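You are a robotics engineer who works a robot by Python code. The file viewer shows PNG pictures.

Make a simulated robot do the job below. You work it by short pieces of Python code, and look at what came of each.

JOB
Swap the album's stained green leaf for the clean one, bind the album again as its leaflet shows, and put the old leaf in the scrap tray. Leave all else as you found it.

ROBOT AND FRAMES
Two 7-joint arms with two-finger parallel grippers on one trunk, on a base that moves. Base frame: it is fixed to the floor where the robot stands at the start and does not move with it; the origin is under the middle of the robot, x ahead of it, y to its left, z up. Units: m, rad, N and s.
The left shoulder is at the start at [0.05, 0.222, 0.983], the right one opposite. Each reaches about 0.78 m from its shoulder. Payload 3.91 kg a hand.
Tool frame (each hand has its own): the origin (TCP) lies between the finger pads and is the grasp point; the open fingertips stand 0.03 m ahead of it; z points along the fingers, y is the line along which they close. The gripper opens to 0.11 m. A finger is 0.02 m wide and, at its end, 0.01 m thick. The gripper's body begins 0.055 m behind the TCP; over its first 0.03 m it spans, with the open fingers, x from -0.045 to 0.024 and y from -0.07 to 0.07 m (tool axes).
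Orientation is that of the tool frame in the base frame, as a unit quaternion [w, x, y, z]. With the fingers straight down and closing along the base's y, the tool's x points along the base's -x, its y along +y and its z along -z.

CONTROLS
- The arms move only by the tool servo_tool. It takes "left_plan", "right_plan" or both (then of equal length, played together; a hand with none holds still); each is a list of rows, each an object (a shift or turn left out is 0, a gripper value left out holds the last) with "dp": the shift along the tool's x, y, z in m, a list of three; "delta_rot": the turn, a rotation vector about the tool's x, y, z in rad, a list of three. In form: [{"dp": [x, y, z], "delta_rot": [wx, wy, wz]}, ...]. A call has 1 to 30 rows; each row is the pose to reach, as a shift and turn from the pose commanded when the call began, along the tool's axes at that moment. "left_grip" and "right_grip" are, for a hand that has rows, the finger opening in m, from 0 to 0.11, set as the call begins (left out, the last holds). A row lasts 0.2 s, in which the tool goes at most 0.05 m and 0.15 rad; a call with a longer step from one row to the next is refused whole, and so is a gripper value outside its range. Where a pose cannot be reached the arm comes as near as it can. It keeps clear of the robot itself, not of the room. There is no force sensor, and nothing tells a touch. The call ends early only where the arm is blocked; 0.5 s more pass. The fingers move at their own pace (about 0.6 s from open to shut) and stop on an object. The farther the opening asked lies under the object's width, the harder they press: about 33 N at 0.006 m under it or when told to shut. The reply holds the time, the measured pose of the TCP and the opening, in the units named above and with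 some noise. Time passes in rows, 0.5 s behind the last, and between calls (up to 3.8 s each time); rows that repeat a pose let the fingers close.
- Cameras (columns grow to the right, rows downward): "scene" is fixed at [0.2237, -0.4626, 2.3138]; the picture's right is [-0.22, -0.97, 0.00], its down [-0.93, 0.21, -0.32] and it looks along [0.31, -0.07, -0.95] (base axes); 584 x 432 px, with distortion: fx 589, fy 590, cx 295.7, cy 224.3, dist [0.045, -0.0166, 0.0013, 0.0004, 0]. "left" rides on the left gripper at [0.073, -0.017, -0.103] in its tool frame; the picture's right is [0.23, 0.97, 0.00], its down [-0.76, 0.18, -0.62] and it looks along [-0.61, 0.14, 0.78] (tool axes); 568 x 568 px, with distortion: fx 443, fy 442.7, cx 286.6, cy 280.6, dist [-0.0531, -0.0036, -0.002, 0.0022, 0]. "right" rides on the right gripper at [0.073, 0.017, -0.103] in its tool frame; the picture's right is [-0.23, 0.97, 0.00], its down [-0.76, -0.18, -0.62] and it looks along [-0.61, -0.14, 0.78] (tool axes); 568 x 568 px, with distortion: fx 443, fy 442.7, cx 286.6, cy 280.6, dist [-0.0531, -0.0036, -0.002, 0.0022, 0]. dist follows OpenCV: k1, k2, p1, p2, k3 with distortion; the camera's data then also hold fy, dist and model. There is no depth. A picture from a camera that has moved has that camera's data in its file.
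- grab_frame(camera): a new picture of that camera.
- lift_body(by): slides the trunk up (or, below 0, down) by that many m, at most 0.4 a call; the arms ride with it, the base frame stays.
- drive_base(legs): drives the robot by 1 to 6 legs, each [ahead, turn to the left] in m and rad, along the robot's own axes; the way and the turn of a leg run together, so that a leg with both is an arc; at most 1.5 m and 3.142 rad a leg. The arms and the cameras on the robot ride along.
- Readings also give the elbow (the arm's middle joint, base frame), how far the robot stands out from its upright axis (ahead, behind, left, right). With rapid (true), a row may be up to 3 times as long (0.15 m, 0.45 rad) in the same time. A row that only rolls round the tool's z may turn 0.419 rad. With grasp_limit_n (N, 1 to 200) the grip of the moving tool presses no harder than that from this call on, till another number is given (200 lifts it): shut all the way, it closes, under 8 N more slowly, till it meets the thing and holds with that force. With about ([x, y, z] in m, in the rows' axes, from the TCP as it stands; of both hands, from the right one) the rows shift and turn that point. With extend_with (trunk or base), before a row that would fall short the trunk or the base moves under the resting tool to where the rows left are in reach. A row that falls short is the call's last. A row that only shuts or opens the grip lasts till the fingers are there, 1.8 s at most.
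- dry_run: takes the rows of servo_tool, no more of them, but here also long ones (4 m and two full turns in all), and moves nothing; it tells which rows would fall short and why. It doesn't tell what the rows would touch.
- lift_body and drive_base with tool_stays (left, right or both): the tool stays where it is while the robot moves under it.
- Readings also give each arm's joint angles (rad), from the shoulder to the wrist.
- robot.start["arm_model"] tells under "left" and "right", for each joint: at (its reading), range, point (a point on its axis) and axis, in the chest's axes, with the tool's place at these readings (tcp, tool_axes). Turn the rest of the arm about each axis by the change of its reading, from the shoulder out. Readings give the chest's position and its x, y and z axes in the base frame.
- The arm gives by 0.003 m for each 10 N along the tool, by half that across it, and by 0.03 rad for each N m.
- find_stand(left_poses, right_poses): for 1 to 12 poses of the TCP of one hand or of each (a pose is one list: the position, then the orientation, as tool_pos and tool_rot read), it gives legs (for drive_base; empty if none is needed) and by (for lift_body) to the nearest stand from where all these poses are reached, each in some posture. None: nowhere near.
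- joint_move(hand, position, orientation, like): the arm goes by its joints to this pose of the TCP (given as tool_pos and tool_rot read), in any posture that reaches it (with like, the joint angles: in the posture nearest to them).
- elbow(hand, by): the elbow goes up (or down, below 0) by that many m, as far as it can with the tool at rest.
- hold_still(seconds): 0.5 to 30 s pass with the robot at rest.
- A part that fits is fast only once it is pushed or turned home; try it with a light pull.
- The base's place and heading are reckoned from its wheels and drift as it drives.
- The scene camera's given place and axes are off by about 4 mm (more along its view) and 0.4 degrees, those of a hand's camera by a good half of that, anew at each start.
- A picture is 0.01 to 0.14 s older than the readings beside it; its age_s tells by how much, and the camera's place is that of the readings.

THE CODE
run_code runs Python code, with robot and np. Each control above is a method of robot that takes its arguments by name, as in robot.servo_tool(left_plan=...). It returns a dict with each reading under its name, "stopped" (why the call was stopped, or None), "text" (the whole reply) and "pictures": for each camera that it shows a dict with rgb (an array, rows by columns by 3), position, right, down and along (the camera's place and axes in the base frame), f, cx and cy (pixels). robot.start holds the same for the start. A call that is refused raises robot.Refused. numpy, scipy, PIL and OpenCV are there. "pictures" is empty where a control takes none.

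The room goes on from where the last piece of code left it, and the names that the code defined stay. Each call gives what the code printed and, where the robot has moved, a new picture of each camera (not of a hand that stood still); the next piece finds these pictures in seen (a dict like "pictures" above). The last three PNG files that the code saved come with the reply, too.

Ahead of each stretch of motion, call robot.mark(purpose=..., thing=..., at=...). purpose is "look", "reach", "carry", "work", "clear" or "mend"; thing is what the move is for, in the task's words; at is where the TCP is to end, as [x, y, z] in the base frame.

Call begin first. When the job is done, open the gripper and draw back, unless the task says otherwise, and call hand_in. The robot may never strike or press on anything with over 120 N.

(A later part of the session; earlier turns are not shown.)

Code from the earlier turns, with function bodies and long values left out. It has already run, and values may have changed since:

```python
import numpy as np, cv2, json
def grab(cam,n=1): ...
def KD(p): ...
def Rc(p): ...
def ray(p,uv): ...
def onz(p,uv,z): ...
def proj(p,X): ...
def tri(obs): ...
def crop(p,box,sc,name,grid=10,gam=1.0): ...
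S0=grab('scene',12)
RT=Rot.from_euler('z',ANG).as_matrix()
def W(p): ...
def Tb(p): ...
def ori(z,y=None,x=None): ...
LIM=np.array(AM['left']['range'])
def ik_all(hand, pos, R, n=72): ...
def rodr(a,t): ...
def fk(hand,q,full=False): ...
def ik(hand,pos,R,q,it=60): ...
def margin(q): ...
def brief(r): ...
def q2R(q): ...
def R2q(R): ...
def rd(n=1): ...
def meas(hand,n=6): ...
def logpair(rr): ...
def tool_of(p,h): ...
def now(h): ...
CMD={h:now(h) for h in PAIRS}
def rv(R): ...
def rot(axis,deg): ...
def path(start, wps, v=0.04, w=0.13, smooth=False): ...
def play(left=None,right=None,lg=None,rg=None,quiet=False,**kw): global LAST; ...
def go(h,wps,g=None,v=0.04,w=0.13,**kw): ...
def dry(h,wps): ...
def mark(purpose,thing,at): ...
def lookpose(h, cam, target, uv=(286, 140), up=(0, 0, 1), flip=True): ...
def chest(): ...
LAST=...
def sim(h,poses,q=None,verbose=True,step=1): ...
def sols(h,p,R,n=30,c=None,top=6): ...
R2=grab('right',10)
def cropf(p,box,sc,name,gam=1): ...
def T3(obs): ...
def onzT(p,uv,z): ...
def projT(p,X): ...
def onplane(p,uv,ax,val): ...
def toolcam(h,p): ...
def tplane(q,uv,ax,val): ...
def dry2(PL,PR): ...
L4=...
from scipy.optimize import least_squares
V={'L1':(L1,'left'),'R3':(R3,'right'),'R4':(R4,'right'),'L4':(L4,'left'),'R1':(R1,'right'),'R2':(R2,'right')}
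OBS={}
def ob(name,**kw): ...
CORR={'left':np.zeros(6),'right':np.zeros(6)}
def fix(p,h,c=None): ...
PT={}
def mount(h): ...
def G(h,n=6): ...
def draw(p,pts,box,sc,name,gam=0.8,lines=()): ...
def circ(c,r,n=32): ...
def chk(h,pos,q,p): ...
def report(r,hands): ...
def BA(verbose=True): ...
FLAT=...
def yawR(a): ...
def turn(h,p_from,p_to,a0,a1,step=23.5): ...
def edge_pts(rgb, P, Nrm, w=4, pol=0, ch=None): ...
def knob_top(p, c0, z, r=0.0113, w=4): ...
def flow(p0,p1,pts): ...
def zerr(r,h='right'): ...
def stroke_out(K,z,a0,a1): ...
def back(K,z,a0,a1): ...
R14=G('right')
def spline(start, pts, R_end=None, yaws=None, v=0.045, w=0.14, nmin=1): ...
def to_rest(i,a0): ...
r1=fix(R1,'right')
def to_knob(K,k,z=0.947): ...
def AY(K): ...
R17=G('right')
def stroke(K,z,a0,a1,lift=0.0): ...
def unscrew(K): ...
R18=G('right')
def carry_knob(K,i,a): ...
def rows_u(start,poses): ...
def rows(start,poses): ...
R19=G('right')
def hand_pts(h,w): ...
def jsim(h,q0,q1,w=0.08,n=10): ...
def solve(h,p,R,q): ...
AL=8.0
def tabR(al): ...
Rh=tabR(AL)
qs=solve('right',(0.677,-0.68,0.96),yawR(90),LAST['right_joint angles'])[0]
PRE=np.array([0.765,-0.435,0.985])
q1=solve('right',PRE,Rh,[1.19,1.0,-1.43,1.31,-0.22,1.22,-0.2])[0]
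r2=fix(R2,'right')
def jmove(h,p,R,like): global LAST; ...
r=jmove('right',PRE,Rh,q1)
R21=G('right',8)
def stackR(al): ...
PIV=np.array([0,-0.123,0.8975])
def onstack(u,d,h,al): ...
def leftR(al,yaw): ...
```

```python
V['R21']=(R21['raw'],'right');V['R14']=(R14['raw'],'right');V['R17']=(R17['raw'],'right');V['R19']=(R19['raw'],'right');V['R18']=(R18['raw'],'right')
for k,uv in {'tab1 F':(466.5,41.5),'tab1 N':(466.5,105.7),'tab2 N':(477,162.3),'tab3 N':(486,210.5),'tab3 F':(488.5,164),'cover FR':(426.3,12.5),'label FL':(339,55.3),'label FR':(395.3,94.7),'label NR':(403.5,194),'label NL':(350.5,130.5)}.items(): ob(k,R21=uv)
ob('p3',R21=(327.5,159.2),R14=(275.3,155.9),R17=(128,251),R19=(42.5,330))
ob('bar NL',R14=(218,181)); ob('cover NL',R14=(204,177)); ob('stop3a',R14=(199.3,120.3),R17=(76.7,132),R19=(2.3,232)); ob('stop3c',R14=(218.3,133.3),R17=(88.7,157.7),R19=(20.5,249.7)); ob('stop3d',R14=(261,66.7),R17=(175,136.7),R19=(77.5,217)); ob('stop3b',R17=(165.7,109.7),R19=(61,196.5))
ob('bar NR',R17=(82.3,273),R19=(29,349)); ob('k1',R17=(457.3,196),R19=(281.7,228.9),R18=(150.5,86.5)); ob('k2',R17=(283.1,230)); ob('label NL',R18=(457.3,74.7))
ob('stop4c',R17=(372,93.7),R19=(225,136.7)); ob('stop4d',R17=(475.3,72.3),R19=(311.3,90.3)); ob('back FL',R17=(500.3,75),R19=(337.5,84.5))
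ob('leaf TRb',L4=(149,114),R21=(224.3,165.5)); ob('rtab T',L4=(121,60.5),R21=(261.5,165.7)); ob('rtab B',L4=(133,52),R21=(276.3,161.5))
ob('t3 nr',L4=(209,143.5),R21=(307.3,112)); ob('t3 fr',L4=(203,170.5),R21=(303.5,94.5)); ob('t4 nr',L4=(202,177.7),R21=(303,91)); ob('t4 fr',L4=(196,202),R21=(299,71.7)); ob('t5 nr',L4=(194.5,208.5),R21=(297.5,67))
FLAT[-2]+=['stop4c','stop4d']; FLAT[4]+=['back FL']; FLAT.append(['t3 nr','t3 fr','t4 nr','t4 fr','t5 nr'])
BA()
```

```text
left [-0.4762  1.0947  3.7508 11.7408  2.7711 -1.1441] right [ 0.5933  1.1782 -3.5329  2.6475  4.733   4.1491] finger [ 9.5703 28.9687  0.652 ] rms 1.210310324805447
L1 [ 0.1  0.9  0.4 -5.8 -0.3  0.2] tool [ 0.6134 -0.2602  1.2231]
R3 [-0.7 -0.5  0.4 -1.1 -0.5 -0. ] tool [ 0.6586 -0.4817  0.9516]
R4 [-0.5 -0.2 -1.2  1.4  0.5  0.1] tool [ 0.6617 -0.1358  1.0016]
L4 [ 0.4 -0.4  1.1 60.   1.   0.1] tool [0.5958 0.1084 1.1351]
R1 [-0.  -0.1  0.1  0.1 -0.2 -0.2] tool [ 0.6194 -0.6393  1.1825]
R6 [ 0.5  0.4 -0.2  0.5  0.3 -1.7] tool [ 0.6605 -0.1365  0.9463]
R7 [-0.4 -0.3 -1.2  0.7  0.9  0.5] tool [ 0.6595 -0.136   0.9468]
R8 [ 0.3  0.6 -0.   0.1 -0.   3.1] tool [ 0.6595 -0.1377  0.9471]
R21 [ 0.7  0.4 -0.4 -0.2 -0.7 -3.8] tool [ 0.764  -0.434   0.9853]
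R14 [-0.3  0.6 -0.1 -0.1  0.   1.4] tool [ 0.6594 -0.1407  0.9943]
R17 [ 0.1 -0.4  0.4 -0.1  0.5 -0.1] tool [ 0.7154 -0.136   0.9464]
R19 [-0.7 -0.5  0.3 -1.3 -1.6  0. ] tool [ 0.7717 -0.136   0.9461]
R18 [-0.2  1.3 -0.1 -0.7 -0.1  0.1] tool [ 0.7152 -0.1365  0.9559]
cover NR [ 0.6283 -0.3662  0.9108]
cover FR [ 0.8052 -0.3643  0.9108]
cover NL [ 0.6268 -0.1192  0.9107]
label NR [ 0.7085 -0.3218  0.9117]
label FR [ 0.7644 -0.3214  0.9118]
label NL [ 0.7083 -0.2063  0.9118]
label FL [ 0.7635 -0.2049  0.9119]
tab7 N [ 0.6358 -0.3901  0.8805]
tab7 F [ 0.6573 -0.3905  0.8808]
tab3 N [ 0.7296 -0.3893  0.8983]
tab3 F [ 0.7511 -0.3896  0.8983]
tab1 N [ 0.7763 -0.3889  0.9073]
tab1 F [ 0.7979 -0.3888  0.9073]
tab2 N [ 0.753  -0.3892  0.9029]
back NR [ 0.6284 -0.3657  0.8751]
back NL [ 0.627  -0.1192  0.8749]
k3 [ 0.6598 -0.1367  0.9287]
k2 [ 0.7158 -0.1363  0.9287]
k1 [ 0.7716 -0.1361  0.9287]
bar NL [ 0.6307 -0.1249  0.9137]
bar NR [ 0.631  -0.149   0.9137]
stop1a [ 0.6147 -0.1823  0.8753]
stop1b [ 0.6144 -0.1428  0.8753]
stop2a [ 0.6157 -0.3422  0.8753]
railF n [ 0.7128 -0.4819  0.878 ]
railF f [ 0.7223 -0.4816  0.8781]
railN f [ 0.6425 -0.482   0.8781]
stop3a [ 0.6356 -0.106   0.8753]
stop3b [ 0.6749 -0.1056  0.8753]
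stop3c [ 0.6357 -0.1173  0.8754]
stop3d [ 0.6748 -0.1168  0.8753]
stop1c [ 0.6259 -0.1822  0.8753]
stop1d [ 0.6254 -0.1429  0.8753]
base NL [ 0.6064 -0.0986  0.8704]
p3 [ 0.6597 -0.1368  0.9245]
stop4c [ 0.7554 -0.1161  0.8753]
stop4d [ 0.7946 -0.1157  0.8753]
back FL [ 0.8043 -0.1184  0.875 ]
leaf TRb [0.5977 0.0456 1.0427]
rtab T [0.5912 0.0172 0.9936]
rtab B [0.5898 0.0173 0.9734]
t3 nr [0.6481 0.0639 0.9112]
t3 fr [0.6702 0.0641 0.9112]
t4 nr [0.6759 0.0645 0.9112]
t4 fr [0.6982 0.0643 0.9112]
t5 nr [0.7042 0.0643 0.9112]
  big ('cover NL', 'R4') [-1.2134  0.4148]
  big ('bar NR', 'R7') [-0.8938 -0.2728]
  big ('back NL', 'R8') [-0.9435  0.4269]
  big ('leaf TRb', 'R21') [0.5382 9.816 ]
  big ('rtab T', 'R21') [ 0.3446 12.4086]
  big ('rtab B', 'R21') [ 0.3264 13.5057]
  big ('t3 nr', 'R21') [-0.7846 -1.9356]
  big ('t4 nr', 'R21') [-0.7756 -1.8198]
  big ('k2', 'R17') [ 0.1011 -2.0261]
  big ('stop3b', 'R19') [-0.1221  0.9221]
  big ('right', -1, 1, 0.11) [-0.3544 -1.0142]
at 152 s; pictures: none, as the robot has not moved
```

```python
for k in ['t3 nr','t3 fr','t4 nr','t4 fr','t5 nr','leaf TRb','rtab T','rtab B']:
    PT.pop(k); 
sv={k:OBS.pop(k) for k in ['t3 nr','t3 fr','t4 nr','t4 fr','t5 nr']}; FLAT.pop(); OBS['k2'].pop('R17')
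CORR['left']=np.array([-0.28,-1,3.7,0.6,1.4,-1.3])*1e-3
l4=fix(L4,'left'); r21=fix(R21['raw'],'right')
for k in['leaf TRb','rtab T','rtab B']: print(k,T3([(l4,OBS[k]['L4']),(r21,OBS[k]['R21'])]))
for uv in [(238,12.5),(228.5,54),(209,143.5),(203,170.5),(202,177.7),(196,202),(194.5,208.5)]: print('L4',onzT(l4,uv,0.911))
for uv in [(311.7,133.3),(308,114.3),(307.3,112),(303.5,94.5),(303,91),(299,71.7),(297.5,67)]: print('R21',onplane(r21,uv,1,0.064))
```

```text
leaf TRb (array([0.612 , 0.047 , 1.0386]), [(np.float64(-0.1), np.float64(-0.5)), (np.float64(-0.1), np.float64(-0.1))])
rtab T (array([0.6081, 0.0191, 0.9891]), [(np.float64(-0.0), np.float64(-0.1)), (np.float64(-0.0), np.float64(-0.0))])
rtab B (array([0.6078, 0.0197, 0.9687]), [(np.float64(-0.0), np.float64(-0.1)), (np.float64(-0.0), np.float64(-0.1))])
L4 [0.5798 0.0683 0.911 ]
L4 [0.6061 0.0684 0.911 ]
L4 [0.6723 0.0691 0.911 ]
L4 [0.6956 0.0691 0.911 ]
L4 [0.702  0.0696 0.911 ]
L4 [0.7252 0.0691 0.911 ]
L4 [0.7317 0.069  0.911 ]
R21 [0.6151 0.064  0.9099]
R21 [0.6421 0.064  0.9097]
R21 [0.6454 0.064  0.91  ]
R21 [0.6691 0.064  0.9103]
R21 [0.6736 0.064  0.91  ]
R21 [0.6984 0.064  0.91  ]
R21 [0.7044 0.064  0.9107]
at 152 s; pictures: none, as the robot has not moved
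```

```python
ob('t4 nr',L4=(209,143.5),R21=(303,91)); ob('t4 fr',L4=(203,170.5),R21=(299,71.7)); ob('t5 nr',L4=(202,177.7),R21=(297.5,67)); ob('t5 fr',L4=(196,202),R21=(294,48.5))
FLAT.append(['t4 nr','t4 fr','t5 nr','t5 fr'])
BA()
```

```text
left [-0.2625 -0.6475  3.2607  0.325   1.2736 -1.457 ] right [ 0.6305  1.1094 -3.5047  2.8348  4.3218  5.2686] finger [ 9.5981 29.1541  0.7261] rms 0.3307447604165814
L1 [ 0.3  0.1  0.3 -0.2  0.3  0.9] tool [ 0.6122 -0.2603  1.2223]
R3 [-0.6 -0.4  0.4 -0.6 -0.8 -0.6] tool [ 0.6585 -0.4817  0.9516]
R4 [-0.4 -0.1 -1.   1.3  0.8 -0.5] tool [ 0.6619 -0.1357  1.0015]
L4 [-0.  -0.2 -0.1  0.1 -0.   0. ] tool [0.6013 0.1096 1.1405]
R1 [-0.  -0.1  0.1  0.3 -0.2 -0.2] tool [ 0.6193 -0.6393  1.1825]
R6 [ 0.6  0.5 -0.   0.3  0.5 -1.9] tool [ 0.6607 -0.1365  0.9462]
R7 [-0.5 -0.2 -1.   0.7  0.7  0.1] tool [ 0.6597 -0.1359  0.9467]
R8 [ 0.4  0.2 -0.1 -0.7  0.4  1.8] tool [ 0.6597 -0.1376  0.947 ]
R21 [ 0.7  0.1 -0.3  0.1 -0.8 -0.1] tool [ 0.7642 -0.4337  0.9852]
R14 [-0.3  0.6 -0.1  0.  -0.   1.4] tool [ 0.6595 -0.1406  0.9943]
R17 [ 0.2 -0.3  0.4  0.5  0.8  0.4] tool [ 0.7155 -0.1362  0.9465]
R19 [-0.4 -0.4  0.3 -1.3 -1.7  0.3] tool [ 0.7719 -0.1361  0.9462]
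R18 [-0.2  1.   0.2 -0.8 -0.3  0.1] tool [ 0.7153 -0.1365  0.9554]
cover NR [ 0.6282 -0.3659  0.9105]
cover FR [ 0.8053 -0.3645  0.9105]
cover NL [ 0.6269 -0.1191  0.9104]
label NR [ 0.7086 -0.3217  0.9114]
label FR [ 0.7645 -0.3214  0.9114]
label NL [ 0.7084 -0.2063  0.9115]
label FL [ 0.7637 -0.205   0.9115]
tab7 N [ 0.6358 -0.3899  0.8802]
tab7 F [ 0.6573 -0.3903  0.8806]
tab3 N [ 0.7296 -0.3892  0.8982]
tab3 F [ 0.7511 -0.3896  0.8982]
tab1 N [ 0.7763 -0.3889  0.9071]
tab1 F [ 0.798  -0.3889  0.907 ]
tab2 N [ 0.753  -0.3892  0.9028]
back NR [ 0.6284 -0.3654  0.8748]
back NL [ 0.6272 -0.1191  0.8747]
k3 [ 0.66   -0.1366  0.9284]
k2 [ 0.7161 -0.1361  0.9284]
k1 [ 0.7718 -0.1364  0.9284]
bar NL [ 0.6308 -0.1248  0.9136]
bar NR [ 0.6311 -0.1489  0.9136]
stop1a [ 0.6148 -0.1822  0.8751]
stop1b [ 0.6145 -0.1427  0.8751]
stop2a [ 0.6158 -0.3419  0.8751]
railF n [ 0.7129 -0.4817  0.8777]
railF f [ 0.7224 -0.4815  0.8778]
railN f [ 0.6425 -0.4817  0.8778]
stop3a [ 0.6358 -0.1059  0.8751]
stop3b [ 0.6751 -0.1055  0.8751]
stop3c [ 0.6358 -0.1172  0.8752]
stop3d [ 0.675  -0.1167  0.8752]
stop1c [ 0.626  -0.182   0.8751]
stop1d [ 0.6256 -0.1428  0.8751]
base NL [ 0.6066 -0.0985  0.8703]
p3 [ 0.6598 -0.1367  0.9244]
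stop4c [ 0.7556 -0.1163  0.8751]
stop4d [ 0.7949 -0.1158  0.8751]
back FL [ 0.8046 -0.1186  0.8748]
leaf TRb [0.6123 0.0468 1.0384]
rtab T [0.6083 0.0188 0.9889]
rtab B [0.608  0.0195 0.9685]
t4 nr [0.673  0.0688 0.9093]
t4 fr [0.6969 0.0689 0.9093]
t5 nr [0.7032 0.0694 0.9093]
t5 fr [0.7263 0.0689 0.9093]
  big ('cover NL', 'R4') [-1.2078  0.4076]
  big ('back NL', 'R8') [-0.9401  0.4272]
  big ('stop3b', 'R19') [-0.1764  0.8975]
  big ('right', -1, 1, 0.11) [-0.2901 -1.1163]
at 152 s; pictures: none, as the robot has not moved
```

```python
RA=rot([0,0,1],0.28); OA=np.array([0.7159,-0.1364,0])
def AL_(a,b,z): return OA+RA@np.array([a,b,z])     # album axes: a away from robot, b to the left, from the middle post
def stackR(al): return RA@rot([1,0,0],-al)
PIV=AL_(0,0.0138,0.8982)
def onstack(a,d,h,al): return PIV+stackR(al)@np.array([a,-d,h])
def body_pts(h,q,w):
    c,Rch=chest(); p,R,P,A=fk(h,q,True); p=Rch@p+c;R=Rch@R; P=P@Rch.T+c
    X=[(x,0.0) for x in p+hand_pts(h,w)@R.T]
    X+=[(P[1]+(P[3]-P[1])*t,0.05) for t in np.linspace(.3,1,6)]+[(P[3]+(P[5]-P[3])*t,0.045) for t in np.linspace(0,1,8)]
    return X
BOX={'table':((0.555,-2,0.8),(2,2,0.8615)),'leaf':((0.606,0.018,0.86),(0.613,0.29,1.039)),'rack':((0.578,0.06,0.86),(0.85,0.28,0.91)),
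'album':((0.627,-0.39,0.86),(0.806,-0.118,0.9245)),'base':((0.606,-0.38,0.86),(0.826,-0.098,0.875)),'rest':((0.62,-0.785,0.86),(0.74,-0.481,0.880))}
def clear(h,q,w,skip=()):
    o={}
    X=body_pts(h,q,w); P=np.array([x for x,r in X]); rr=np.array([r for x,r in X])
    for k,(lo,hi) in BOX.items():
        if k in skip: continue
        o[k]=(np.linalg.norm(np.maximum(np.maximum(np.array(lo)-P,P-np.array(hi)),0),axis=1)-rr).min()
    k=min(o,key=o.get); return '%s %.3f'%(k,o[k])
def jsim(h,q0,q1,w=0.08,n=10,skip=()):
    c,Rch=chest()
    for t in np.linspace(0,1,n+1):
        q=np.array(q0)+(np.array(q1)-q0)*t; p,R,P,A=fk(h,q,True); p=Rch@p+c;R=Rch@R
        print('%.1f'%t,p.round(3),'zdir',R[:,2].round(2),'elbow',(Rch@P[3]+c).round(2),'wrist',(Rch@P[5]+c).round(2),clear(h,q,w,skip))
YL=-8
RL=leftR(AL,YL); PLp=onstack(-0.063,0.137,0.0075,AL); print(PLp,RL)
PLw=PLp-0.066*RL[:,2]
PLa=PLw+[0.02,0.03,0.07]
qa,e=solve('left',PLa,RL,[0.4,0.41,-1.6,2.14,-1.23,-1.46,0]); print(qa,e)
jsim('left',LAST['left_joint angles'],qa,w=0.11)
print(robot.find_stand(left_poses=[[*W(PLw),*R2q(RT@RL)],[*W(PLp),*R2q(RT@RL)]]))
```

```text
[ 0.6535 -0.2575  0.9247] [[ 0.1344 -0.0007  0.9909]
 [ 0.9813  0.1392 -0.133 ]
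 [-0.1378  0.9903  0.0194]]
[ 0.4426  0.4445 -1.4904  2.3679 -1.0656 -1.523  -0.2046] 0.00019787704345552976
0.0 [0.6   0.111 1.141] zdir [ 0. -0. -1.] elbow [0.38 0.26 1.21] wrist [0.6  0.11 1.33] leaf 0.072
0.1 [0.643 0.038 1.1  ] zdir [ 0.09 -0.18 -0.98] elbow [0.41 0.25 1.22] wrist [0.63 0.07 1.29] leaf 0.021
0.2 [ 0.665 -0.043  1.062] zdir [ 0.12 -0.4  -0.91] elbow [0.44 0.24 1.21] wrist [0.64 0.03 1.23] leaf 0.023
0.3 [ 0.668 -0.124  1.036] zdir [ 0.12 -0.63 -0.77] elbow [0.47 0.23 1.19] wrist [ 0.65 -0.    1.18] album 0.051
0.4 [ 0.657 -0.197  1.024] zdir [ 0.12 -0.83 -0.55] elbow [0.49 0.21 1.16] wrist [ 0.64 -0.04  1.13] album 0.034
0.5 [ 0.642 -0.254  1.027] zdir [ 0.15 -0.95 -0.28] elbow [0.51 0.19 1.12] wrist [ 0.61 -0.07  1.08] leaf 0.014
0.6 [ 0.63  -0.289  1.04 ] zdir [ 0.25 -0.97 -0.01] elbow [0.52 0.17 1.08] wrist [ 0.58 -0.1   1.04] leaf 0.009
0.7 [ 0.625 -0.299  1.052] zdir [ 0.43 -0.88  0.21] elbow [0.51 0.15 1.03] wrist [ 0.54 -0.13  1.01] leaf 0.034
0.8 [ 0.627 -0.287  1.052] zdir [ 0.66 -0.69  0.3 ] elbow [0.5  0.13 0.99] wrist [ 0.5  -0.16  0.99] album 0.056
0.9 [ 0.625 -0.258  1.032] zdir [ 0.87 -0.42  0.24] elbow [0.47 0.11 0.94] wrist [ 0.46 -0.18  0.99] album 0.040
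1.0 [ 0.608 -0.219  0.993] zdir [ 0.99 -0.13  0.02] elbow [0.43 0.08 0.91] wrist [ 0.42 -0.19  0.99] album 0.004
{'stopped': None, 'text': 'legs: []\nby: -0.1', 'legs': [], 'by': -0.1, 'pictures': {}}
at 152 s; pictures: scene
```

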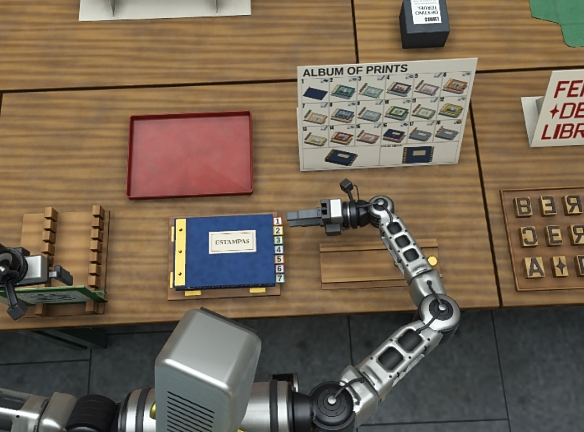

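```python
def fs(h,poses):
    r=robot.find_stand(**{h+'_poses':[[*map(float,W(p)),*R2q(RT@R)] for p,R in poses]}); return r.get('legs'),r.get('by')
for yaw in (0,-8,-15,-22,-30,-40):
    R=leftR(AL,yaw)
    print(yaw,[fs('left',[(PLp-b*R[:,2],R)]) for b in (0,0.03,0.05,0.066)])
```

```text
0 [([], 0.0), ([], 0.0), ([], 0.0), ([], -0.1)]
-8 [([], 0.0), ([], 0.0), ([], 0.0), ([], -0.1)]
-15 [([], 0.0), ([], 0.0), ([], 0.0), ([], -0.1)]
-22 [([], 0.0), ([], 0.0), ([], 0.0), ([], -0.1)]
-30 [([], 0.0), ([], 0.0), ([], 0.0), ([], 0.0)]
-40 [([], 0.0), ([], 0.0), ([], 0.0), ([], 0.0)]
at 152 s; pictures: scene
```

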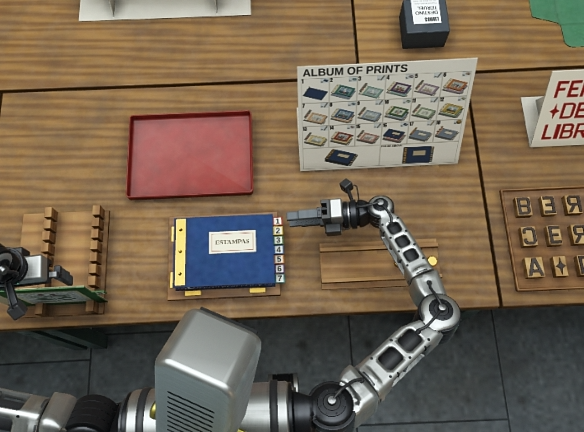

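```python
def clr(h,q,w,skip=()): return float(clear(h,q,w,skip).split()[1])
q0=np.array(LAST['left_joint angles']); rng=np.random.default_rng(1); best=[]
c,Rch=chest()
for yaw in(-32,-45,-60):
  for tip in [(0.61,-0.25,0.97),(0.60,-0.28,1.0),(0.60,-0.30,1.04),(0.58,-0.30,0.98),(0.57,-0.32,1.02)]:
    R=leftR(AL,yaw); p=np.array(tip)-0.03*R[:,2]
    for seed in ([0.4,0.5,-1.5,2.2,-1.1,-1.1,0],[-0.1,0.35,-0.9,2.2,-1.0,-0.5,-0.5],[0.8,0.6,-1.9,2.2,-1.0,-1.3,0.2],[-0.3,0.2,-0.6,2.2,-0.4,-0.3,-1.2]):
        q,e=solve('left',p,R,seed)
        if e>1e-3: continue
        m=min(clr('left',q0+(q-q0)*t,0.03) for t in np.linspace(0.05,1,14))
        best.append((m,yaw,tip,q.round(2),round(margin(q),2)))
for b in sorted(best,key=lambda x:-x[0])[:14]: print(b)
```

```text
(0.024, -45, (0.6, -0.3, 1.04), array([ 1.02,  0.61, -1.83,  2.5 , -0.82, -1.14,  0.1 ]), np.float64(0.02))
(0.022, -60, (0.57, -0.32, 1.02), array([ 1.08,  0.67, -1.93,  2.43, -1.02, -0.85,  0.32]), np.float64(0.08))
(0.021, -32, (0.6, -0.3, 1.04), array([ 0.48,  0.43, -1.47,  2.48, -0.88, -1.19, -0.34]), np.float64(0.04))
(0.021, -45, (0.6, -0.3, 1.04), array([ 0.62,  0.64, -1.47,  2.5 , -0.77, -0.9 , -0.17]), np.float64(0.02))
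(0.019, -60, (0.6, -0.3, 1.04), array([ 1.17,  0.78, -1.88,  2.43, -0.98, -0.74,  0.42]), np.float64(0.08))
(0.018, -45, (0.57, -0.32, 1.02), array([ 0.91,  0.5 , -1.89,  2.46, -0.92, -1.23,  0.04]), np.float64(0.05))
(0.017, -45, (0.6, -0.3, 1.04), array([ 0.11,  0.49, -1.02,  2.5 , -0.51, -0.62, -0.71]), np.float64(0.02))
(0.017, -45, (0.6, -0.3, 1.04), array([-0.11,  0.33, -0.83,  2.5 , -0.19, -0.52, -1.18]), np.float64(0.02))
(0.017, -60, (0.6, -0.3, 1.04), array([ 0.34,  0.71, -1.04,  2.43, -0.28, -0.32, -0.6 ]), np.float64(0.08))
(0.016, -32, (0.6, -0.28, 1.0), array([ 0.82,  0.53, -1.86,  2.43, -0.98, -1.39,  0.04]), np.float64(0.09))
(0.015, -45, (0.6, -0.28, 1.0), array([ 0.97,  0.7 , -1.92,  2.43, -1.02, -1.08,  0.25]), np.float64(0.08))
(0.015, -60, (0.6, -0.3, 1.04), array([ 0.19,  0.62, -0.88,  2.43,  0.15, -0.31, -1.1 ]), np.float64(0.08))
(0.015, -60, (0.57, -0.32, 1.02), array([ 0.68,  0.73, -1.55,  2.43, -0.92, -0.59,  0.05]), np.float64(0.08))
(0.014, -45, (0.57, -0.32, 1.02), array([ 0.53,  0.55, -1.56,  2.46, -0.92, -0.95, -0.19]), np.float64(0.05))
at 152 s; pictures: none, as the robot has not moved
```

```python
RLw=leftR(AL,-32); PLw=onstack(-0.096,0.128,0.0075,AL)-0.03*RLw[:,2]; print(PLw,fs('left',[(PLw,RLw)]))
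ends=[]
for seed in ([0.4,0.5,-1.5,2.2,-1.1,-1.1,0],[0.1,0.45,-1.2,2.2,-1.0,-0.7,-0.3]):
    q,e=solve('left',PLw+[0,0,0.035],RLw,seed); ends.append(q); print(q,e,clear('left',q,0.017),(Rch@fk('left',q,True)[2][3]+c).round(2))
qe=ends[0]; res_=[]
for k in range(250):
    qv=np.clip((q0+qe)/2+rng.normal(0,[.35,.3,.3,.2,.3,.4,.4]),LIM[:,0]+.1,LIM[:,1]-.1)
    if clr('left',qv,0.02)<0.04: continue
    w_=Rch@fk('left',qv,True)[2][5]+c
    if w_[0]<0.46: continue
    m=min(min(clr('left',q0+(qv-q0)*t,0.02) for t in np.linspace(0.1,1,7)),min(clr('left',qv+(qe-qv)*t,0.02,skip=('table','album','base')) for t in np.linspace(0,1,9)))
    m2=min(clr('left',qv+(qe-qv)*t,0.02) for t in np.linspace(0,.9,8))
    res_.append((min(m,m2+0.02),m2,np.linalg.norm(qv-q0)+np.linalg.norm(qe-qv),qv))
res_.sort(key=lambda x:-x[0]+0.02*x[2])
for x in res_[:6]: print(x)
qv=res_[0][3]; jsim('left',q0,qv,0.02,5); jsim('left',qv,qe,0.02,8)
```

```text
[ 0.5949 -0.2332  0.9212] ([], 0.0)
[ 0.4318  0.718  -1.5121  2.3295 -1.1515 -0.9834  0.1006] 0.00017973576175895584 album 0.014 [0.41 0.15 0.94]
[ 0.0044  0.6223 -1.0794  2.3295 -1.1578 -0.6558 -0.0952] 0.00013986906197510076 album 0.015 [0.32 0.13 0.91]
(0.039, 0.031, np.float64(4.587477175549532), array([ 1.7989,  1.0593, -1.3076,  2.4133, -0.9517,  0.2766, -1.3215]))
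(0.039, 0.031, np.float64(4.649045114846838), array([ 2.0365,  1.1444, -1.5619,  2.4133, -1.1891,  0.3637, -1.7165]))
(0.04, 0.036, np.float64(4.813430678247377), array([ 1.2801,  1.0393, -1.2446,  2.4133, -1.3906,  0.0152, -1.8648]))
(0.033, 0.034, np.float64(4.571074433525798), array([ 1.8098,  1.4009, -1.6259,  2.4133, -1.1104,  0.2882, -1.0546]))
(0.033, 0.032, np.float64(4.641631027697448), array([ 1.6263,  0.9652, -1.4213,  2.3183, -1.1664,  0.0809, -1.71  ]))
(0.029, 0.029, np.float64(4.5696125346677015), array([ 1.536 ,  0.7015, -1.6167,  2.3884, -1.521 ,  0.2636, -1.4587]))
0.0 [0.6   0.111 1.141] zdir [ 0. -0. -1.] elbow [0.38 0.26 1.21] wrist [0.6  0.11 1.33] leaf 0.072
0.2 [0.631 0.03  1.14 ] zdir [ 0.19 -0.22 -0.96] elbow [0.4  0.25 1.22] wrist [0.6  0.07 1.32] leaf 0.067
0.4 [ 0.64  -0.056  1.152] zdir [ 0.28 -0.47 -0.84] elbow [0.41 0.25 1.22] wrist [0.59 0.03 1.31] leaf 0.108
0.6 [ 0.627 -0.136  1.177] zdir [ 0.28 -0.72 -0.64] elbow [0.43 0.24 1.22] wrist [0.57 0.   1.3 ] leaf 0.150
0.8 [ 0.596 -0.199  1.213] zdir [ 0.21 -0.9  -0.37] elbow [0.45 0.23 1.21] wrist [ 0.56 -0.03  1.28] leaf 0.181
1.0 [ 0.557 -0.237  1.259] zdir [ 0.12 -0.99 -0.06] elbow [0.47 0.22 1.2 ] wrist [ 0.53 -0.05  1.27] leaf 0.162
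0.0 [ 0.557 -0.237  1.259] zdir [ 0.12 -0.99 -0.06] elbow [0.47 0.22 1.2 ] wrist [ 0.53 -0.05  1.27] leaf 0.162
0.1 [ 0.579 -0.246  1.237] zdir [ 0.13 -0.99  0.06] elbow [0.49 0.22 1.17] wrist [ 0.55 -0.06  1.23] leaf 0.131
0.2 [ 0.599 -0.253  1.21 ] zdir [ 0.19 -0.97  0.16] elbow [0.5  0.21 1.14] wrist [ 0.56 -0.07  1.18] leaf 0.099
0.4 [ 0.616 -0.256  1.177] zdir [ 0.27 -0.93  0.24] elbow [0.5  0.2  1.11] wrist [ 0.56 -0.08  1.13] leaf 0.061
0.5 [ 0.628 -0.256  1.139] zdir [ 0.39 -0.88  0.29] elbow [0.5  0.19 1.07] wrist [ 0.55 -0.09  1.08] leaf 0.039
0.6 [ 0.633 -0.254  1.096] zdir [ 0.51 -0.81  0.29] elbow [0.49 0.18 1.04] wrist [ 0.54 -0.1   1.04] leaf 0.046
0.8 [ 0.63  -0.249  1.05 ] zdir [ 0.64 -0.72  0.26] elbow [0.47 0.17 1.  ] wrist [ 0.51 -0.11  1.  ] album 0.056
0.9 [ 0.618 -0.242  1.003] zdir [ 0.76 -0.63  0.19] elbow [0.44 0.16 0.97] wrist [ 0.47 -0.12  0.97] album 0.029
1.0 [ 0.595 -0.233  0.956] zdir [ 0.85 -0.52  0.07] elbow [0.41 0.15 0.94] wrist [ 0.43 -0.13  0.94] album 0.013
at 152 s; pictures: scene
```

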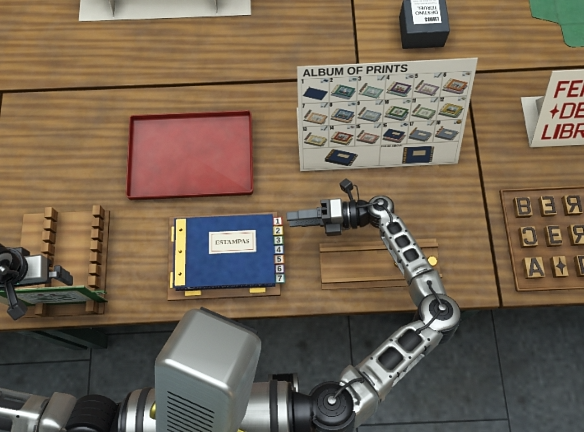

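```python
Rh=RA@tabR(AL); nh=-Rh[:,1]; WH=0.08
def hook(al,gap=0.0,back=0.0,a=0.049,d=0.2665,h=0.0015,w=WH):
    return onstack(a,d,h,al)+Rh[:,2]*(0.021-0.03-back)+nh*(w/2-gap)
qv=np.array([1.62,1.03,-1.33,2.38,-0.98,0.12,-1.15])
def fkT(h,q):
    c,Rch=chest(); p,R=fk(h,q); u_,_,vt=np.linalg.svd(Rch@R); return Rch@p+c,u_@vt
PL=[fkT('left',q0+(qv-q0)*t) for t in np.linspace(0,1,17)[1:]]
print(PL[-1]); print(min(clr('left',q0+(qv-q0)*t,0.02) for t in np.linspace(0,1,12)))
pre=hook(0,0.003,0.033); print(pre,clear('right',solve('right',pre,Rh,LAST['right_joint angles'])[0],WH,skip=('album','base')))
PR=path(CMD['right'],[(pre,Rh,0.006)])
print(len(PL),len(PR),dry2(PL,PR))
```

```text
(array([ 0.5927, -0.24  ,  1.2387]), array([[-0.707 , -0.6869,  0.1683],
       [-0.0759, -0.1628, -0.9837],
       [ 0.7031, -0.7083,  0.0629]]))
0.058
[ 0.7663 -0.4253  0.9422] rest 0.015
every row is in reach
16 8 True
at 152 s; pictures: scene
```

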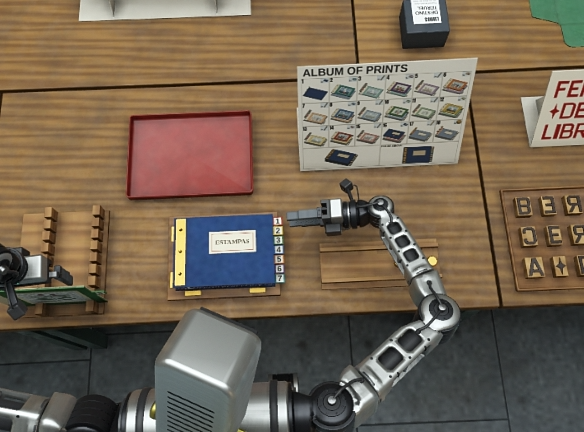

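```python
mark('reach','yellow leaf tab',pre)
play(left=PL,right=PR,lg=0.018,rg=WH)
R22=G('right',8)
draw(R22,[PT[k] for k in PT],(330,20,568,330),4,'a.png')
jsim('left',LAST['left_joint angles'],qe,0.02,10)
```

```text
Traceback (most recent call last):
  File "code64", line 3, in <module>
    play(left=PL,right=PR,lg=0.018,rg=WH)
    ~~~~^^^^^^^^^^^^^^^^^^^^^^^^^^^^^^^^^
  File "code13", line 53, in play
    r=robot.servo_tool(**a); LAST=r; logpair(r)
Refused: row 15 steps farther than a row can; nothing moved
at 152 s; pictures: scene
```

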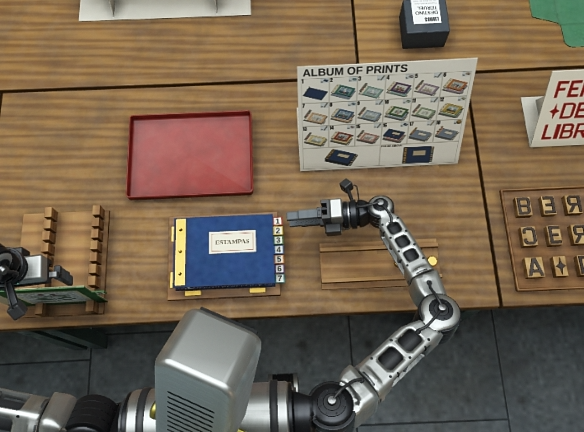

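```python
PL=[fkT('left',q0+(qv-q0)*t) for t in np.linspace(0,1,20)[1:]]
play(left=PL,right=PR,lg=0.018,rg=WH)
R22=G('right',8)
draw(R22,[PT[k] for k in PT],(330,20,568,330),4,'a.png')
jsim('left',LAST['left_joint angles'],qe,0.02,10)
```

```text
t=156.2
 left cmd [ 0.5927 -0.24    1.2387] err pic [-0.8 -0.2  1.3] rd [0.1 1.5 2.7] rot [-0.2  0.5 -0.1] open 0.0179 q [ 1.72  1.04 -1.43  2.38 -0.59  0.09 -1.51]
 right cmd [ 0.7663 -0.4253  0.9422] err pic [-0.1  0.1 -0.8] rd [1.3 0.3 0.1] rot [-0.2  0.   0.2] open 0.0797 q [ 1.11  0.89 -1.48  1.22 -0.2   1.19 -0.32]
0.0 [ 0.592 -0.239  1.241] zdir [ 0.17 -0.98  0.06] elbow [0.48 0.22 1.19] wrist [ 0.56 -0.05  1.23] leaf 0.145
0.1 [ 0.611 -0.243  1.216] zdir [ 0.23 -0.97  0.11] elbow [0.49 0.22 1.17] wrist [ 0.57 -0.06  1.19] leaf 0.115
0.2 [ 0.625 -0.247  1.189] zdir [ 0.29 -0.95  0.15] elbow [0.49 0.21 1.14] wrist [ 0.57 -0.07  1.16] leaf 0.085
0.3 [ 0.636 -0.25   1.16 ] zdir [ 0.36 -0.92  0.18] elbow [0.5  0.2  1.12] wrist [ 0.57 -0.08  1.13] leaf 0.058
0.4 [ 0.643 -0.251  1.13 ] zdir [ 0.43 -0.88  0.19] elbow [0.5  0.2  1.09] wrist [ 0.56 -0.08  1.09] leaf 0.040
0.5 [ 0.645 -0.251  1.099] zdir [ 0.5  -0.84  0.2 ] elbow [0.49 0.19 1.06] wrist [ 0.55 -0.09  1.06] leaf 0.036
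0.6 [ 0.644 -0.25   1.069] zdir [ 0.58 -0.79  0.2 ] elbow [0.49 0.18 1.04] wrist [ 0.53 -0.1   1.03] leaf 0.048
0.7 [ 0.637 -0.248  1.039] zdir [ 0.65 -0.73  0.19] elbow [0.47 0.18 1.01] wrist [ 0.51 -0.11  1.  ] album 0.046
0.8 [ 0.627 -0.244  1.01 ] zdir [ 0.72 -0.67  0.16] elbow [0.46 0.17 0.99] wrist [ 0.49 -0.12  0.98] album 0.033
0.9 [ 0.613 -0.239  0.982] zdir [ 0.79 -0.6   0.12] elbow [0.44 0.16 0.96] wrist [ 0.46 -0.13  0.96] album 0.034
1.0 [ 0.595 -0.233  0.957] zdir [ 0.85 -0.52  0.07] elbow [0.41 0.15 0.94] wrist [ 0.43 -0.13  0.94] album 0.013
at 156 s; pictures: scene, right, left, a.png
```

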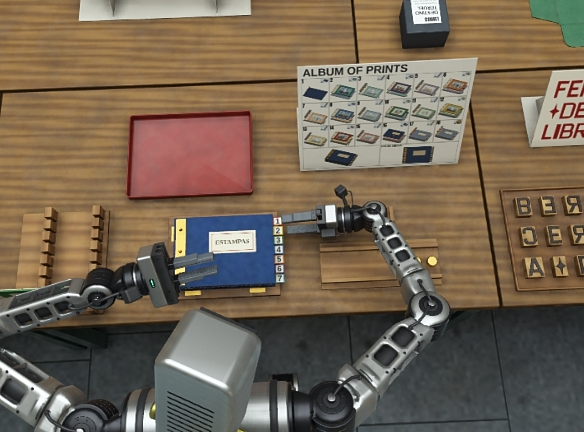

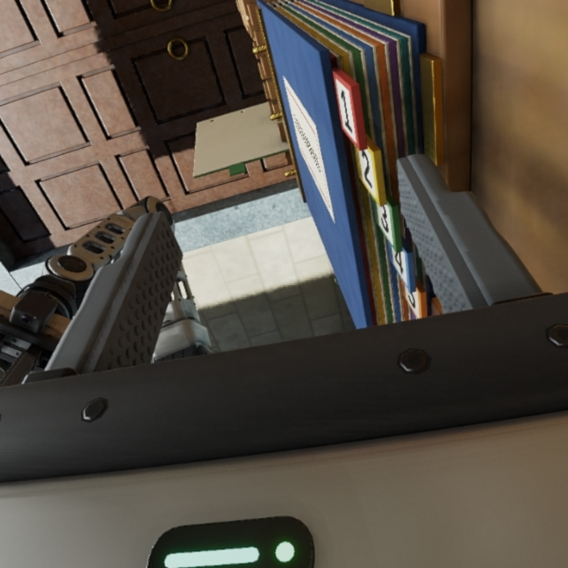

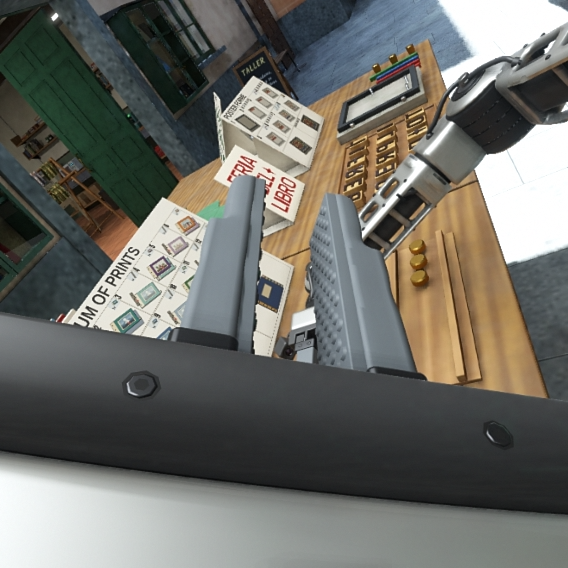

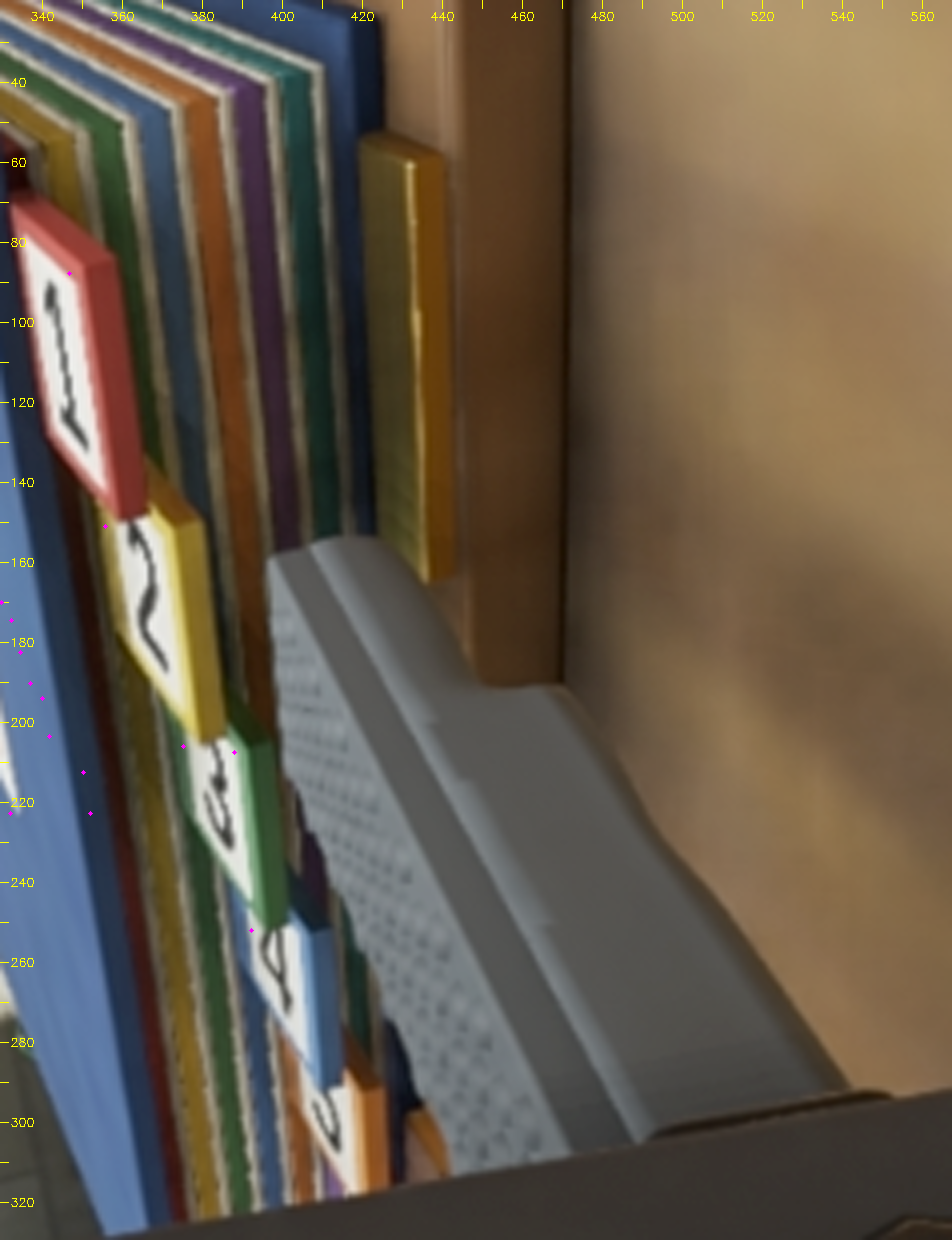

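```python
def pnp(p,h,obs,pri=(0.001,0.002)):
    raw=p['raw']; X=np.array([W(PT[k]) if isinstance(k,str) else W(k) for k,_ in obs]); uv=np.array([u for _,u in obs],float)
    f=lambda d:np.r_[((proj(fix(raw,h,CORR[h]+d),X)-uv)/0.4).ravel(),d[:3]/pri[0],d[3:]/pri[1]]
    s=least_squares(f,np.zeros(6),x_scale=1e-3,loss='soft_l1',f_scale=2)
    q=fix(raw,h,CORR[h]+s.x); q['raw']=raw; q['tool']=tool_of(fix(raw,h,s.x),h)
    print('pnp res',(s.fun[:-6]*.4).round(1),'tool',q['tool'][0].round(4),'vs cmd',((q['tool'][0]-CMD[h][0])*1e3).round(1),np.degrees(rv(q['tool'][1]@CMD[h][1].T)).round(2)); return q
R22=pnp(R22,'right',[('tab1 F',(350,85.7)),('tab1 N',(359,149.5)),('tab2 N',(379.3,204.5)),('tab3 F',(392,206)),('tab3 N',(396,251)),('label NR',(334,223))])
mark('reach','album leaves',PLw)
r=jmove('left',PLw+[-0.004,0,0.035],RLw,qe)
L5=G('left',8)
draw(L5,[PT[k] for k in PT],(100,0,500,340),3,'a.png')
```

```text
pnp res [ 0.3 -0.1  0.4 -0.1 -0.4  0.2 -0.4  0.2 -0.3  0.2  0.4 -0.8] tool [ 0.7657 -0.4245  0.9425] vs cmd [-0.6  0.8  0.3] [-0.21  0.14  0.05]
t=159.2
 left cmd [ 0.5909 -0.2332  0.9562] err pic [-0.8  0.3 -0.3] rd [ 0.3  0.3 -0.5] rot [0.1 0.1 0.1] open 0.0179 q [ 0.35  0.72 -1.45  2.35 -1.16 -0.95  0.06]
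at 159 s; pictures: scene, left, a.png
```

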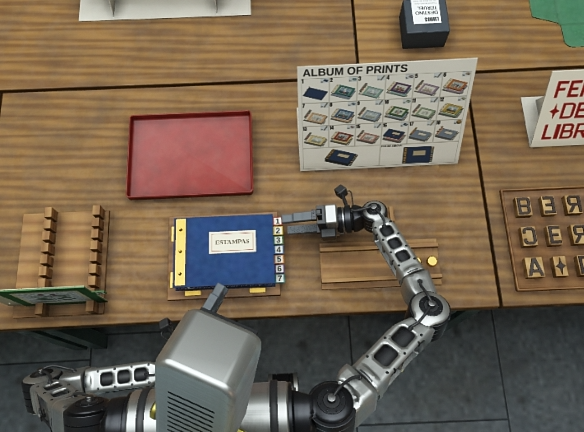

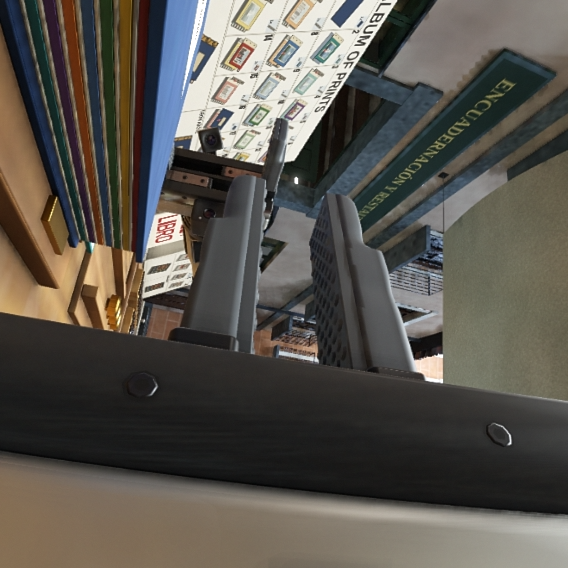

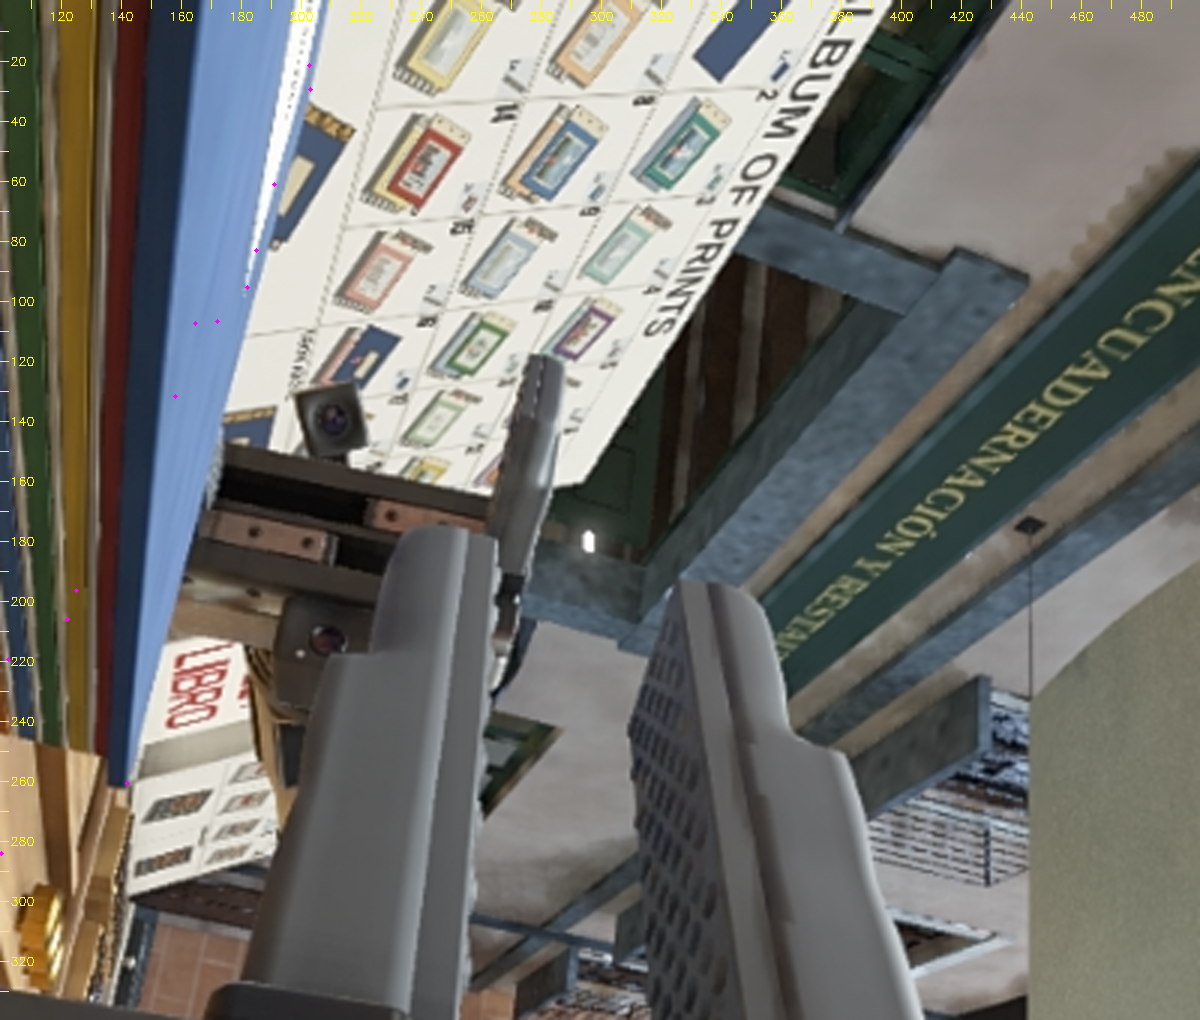

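```python
PR=path(CMD['right'],[(hook(0,0.003),Rh,0.012),(hook(0,0.0),Rh,0.003),(hook(1.3),Rh,0.002)])
PL=path(CMD['left'],[(PLw+[-0.002,0,0],RLw,0.006)])
mark('work','yellow leaf tab',hook(AL))
if dry2(PL,PR):
    play(left=PL,right=PR)
    R23=G('right',6); L6=G('left',6)
    crop(R23,(220,0,500,300),4,'a.png');crop(L6,(100,0,400,300),4,'b.png')
```

```text
every row is in reach
t=161.1
 left cmd [ 0.5929 -0.2332  0.9212] err pic [-2.2  0.3  1. ] rd [-1.1  1.   1.4] rot [-0.2 -0.  -0.1] open 0.0179 q [ 0.34  0.71 -1.48  2.23 -1.29 -0.93  0.2 ]
 right cmd [ 0.7662 -0.3921  0.9466] err pic [0.2 0.8 0.5] rd [0.1 0.6 0.3] rot [-0.2  0.   0.2] open 0.0797 q [ 1.12  0.86 -1.48  1.29 -0.22  1.1  -0.29]
at 161 s; pictures: scene, right, left, a.png, b.png
```

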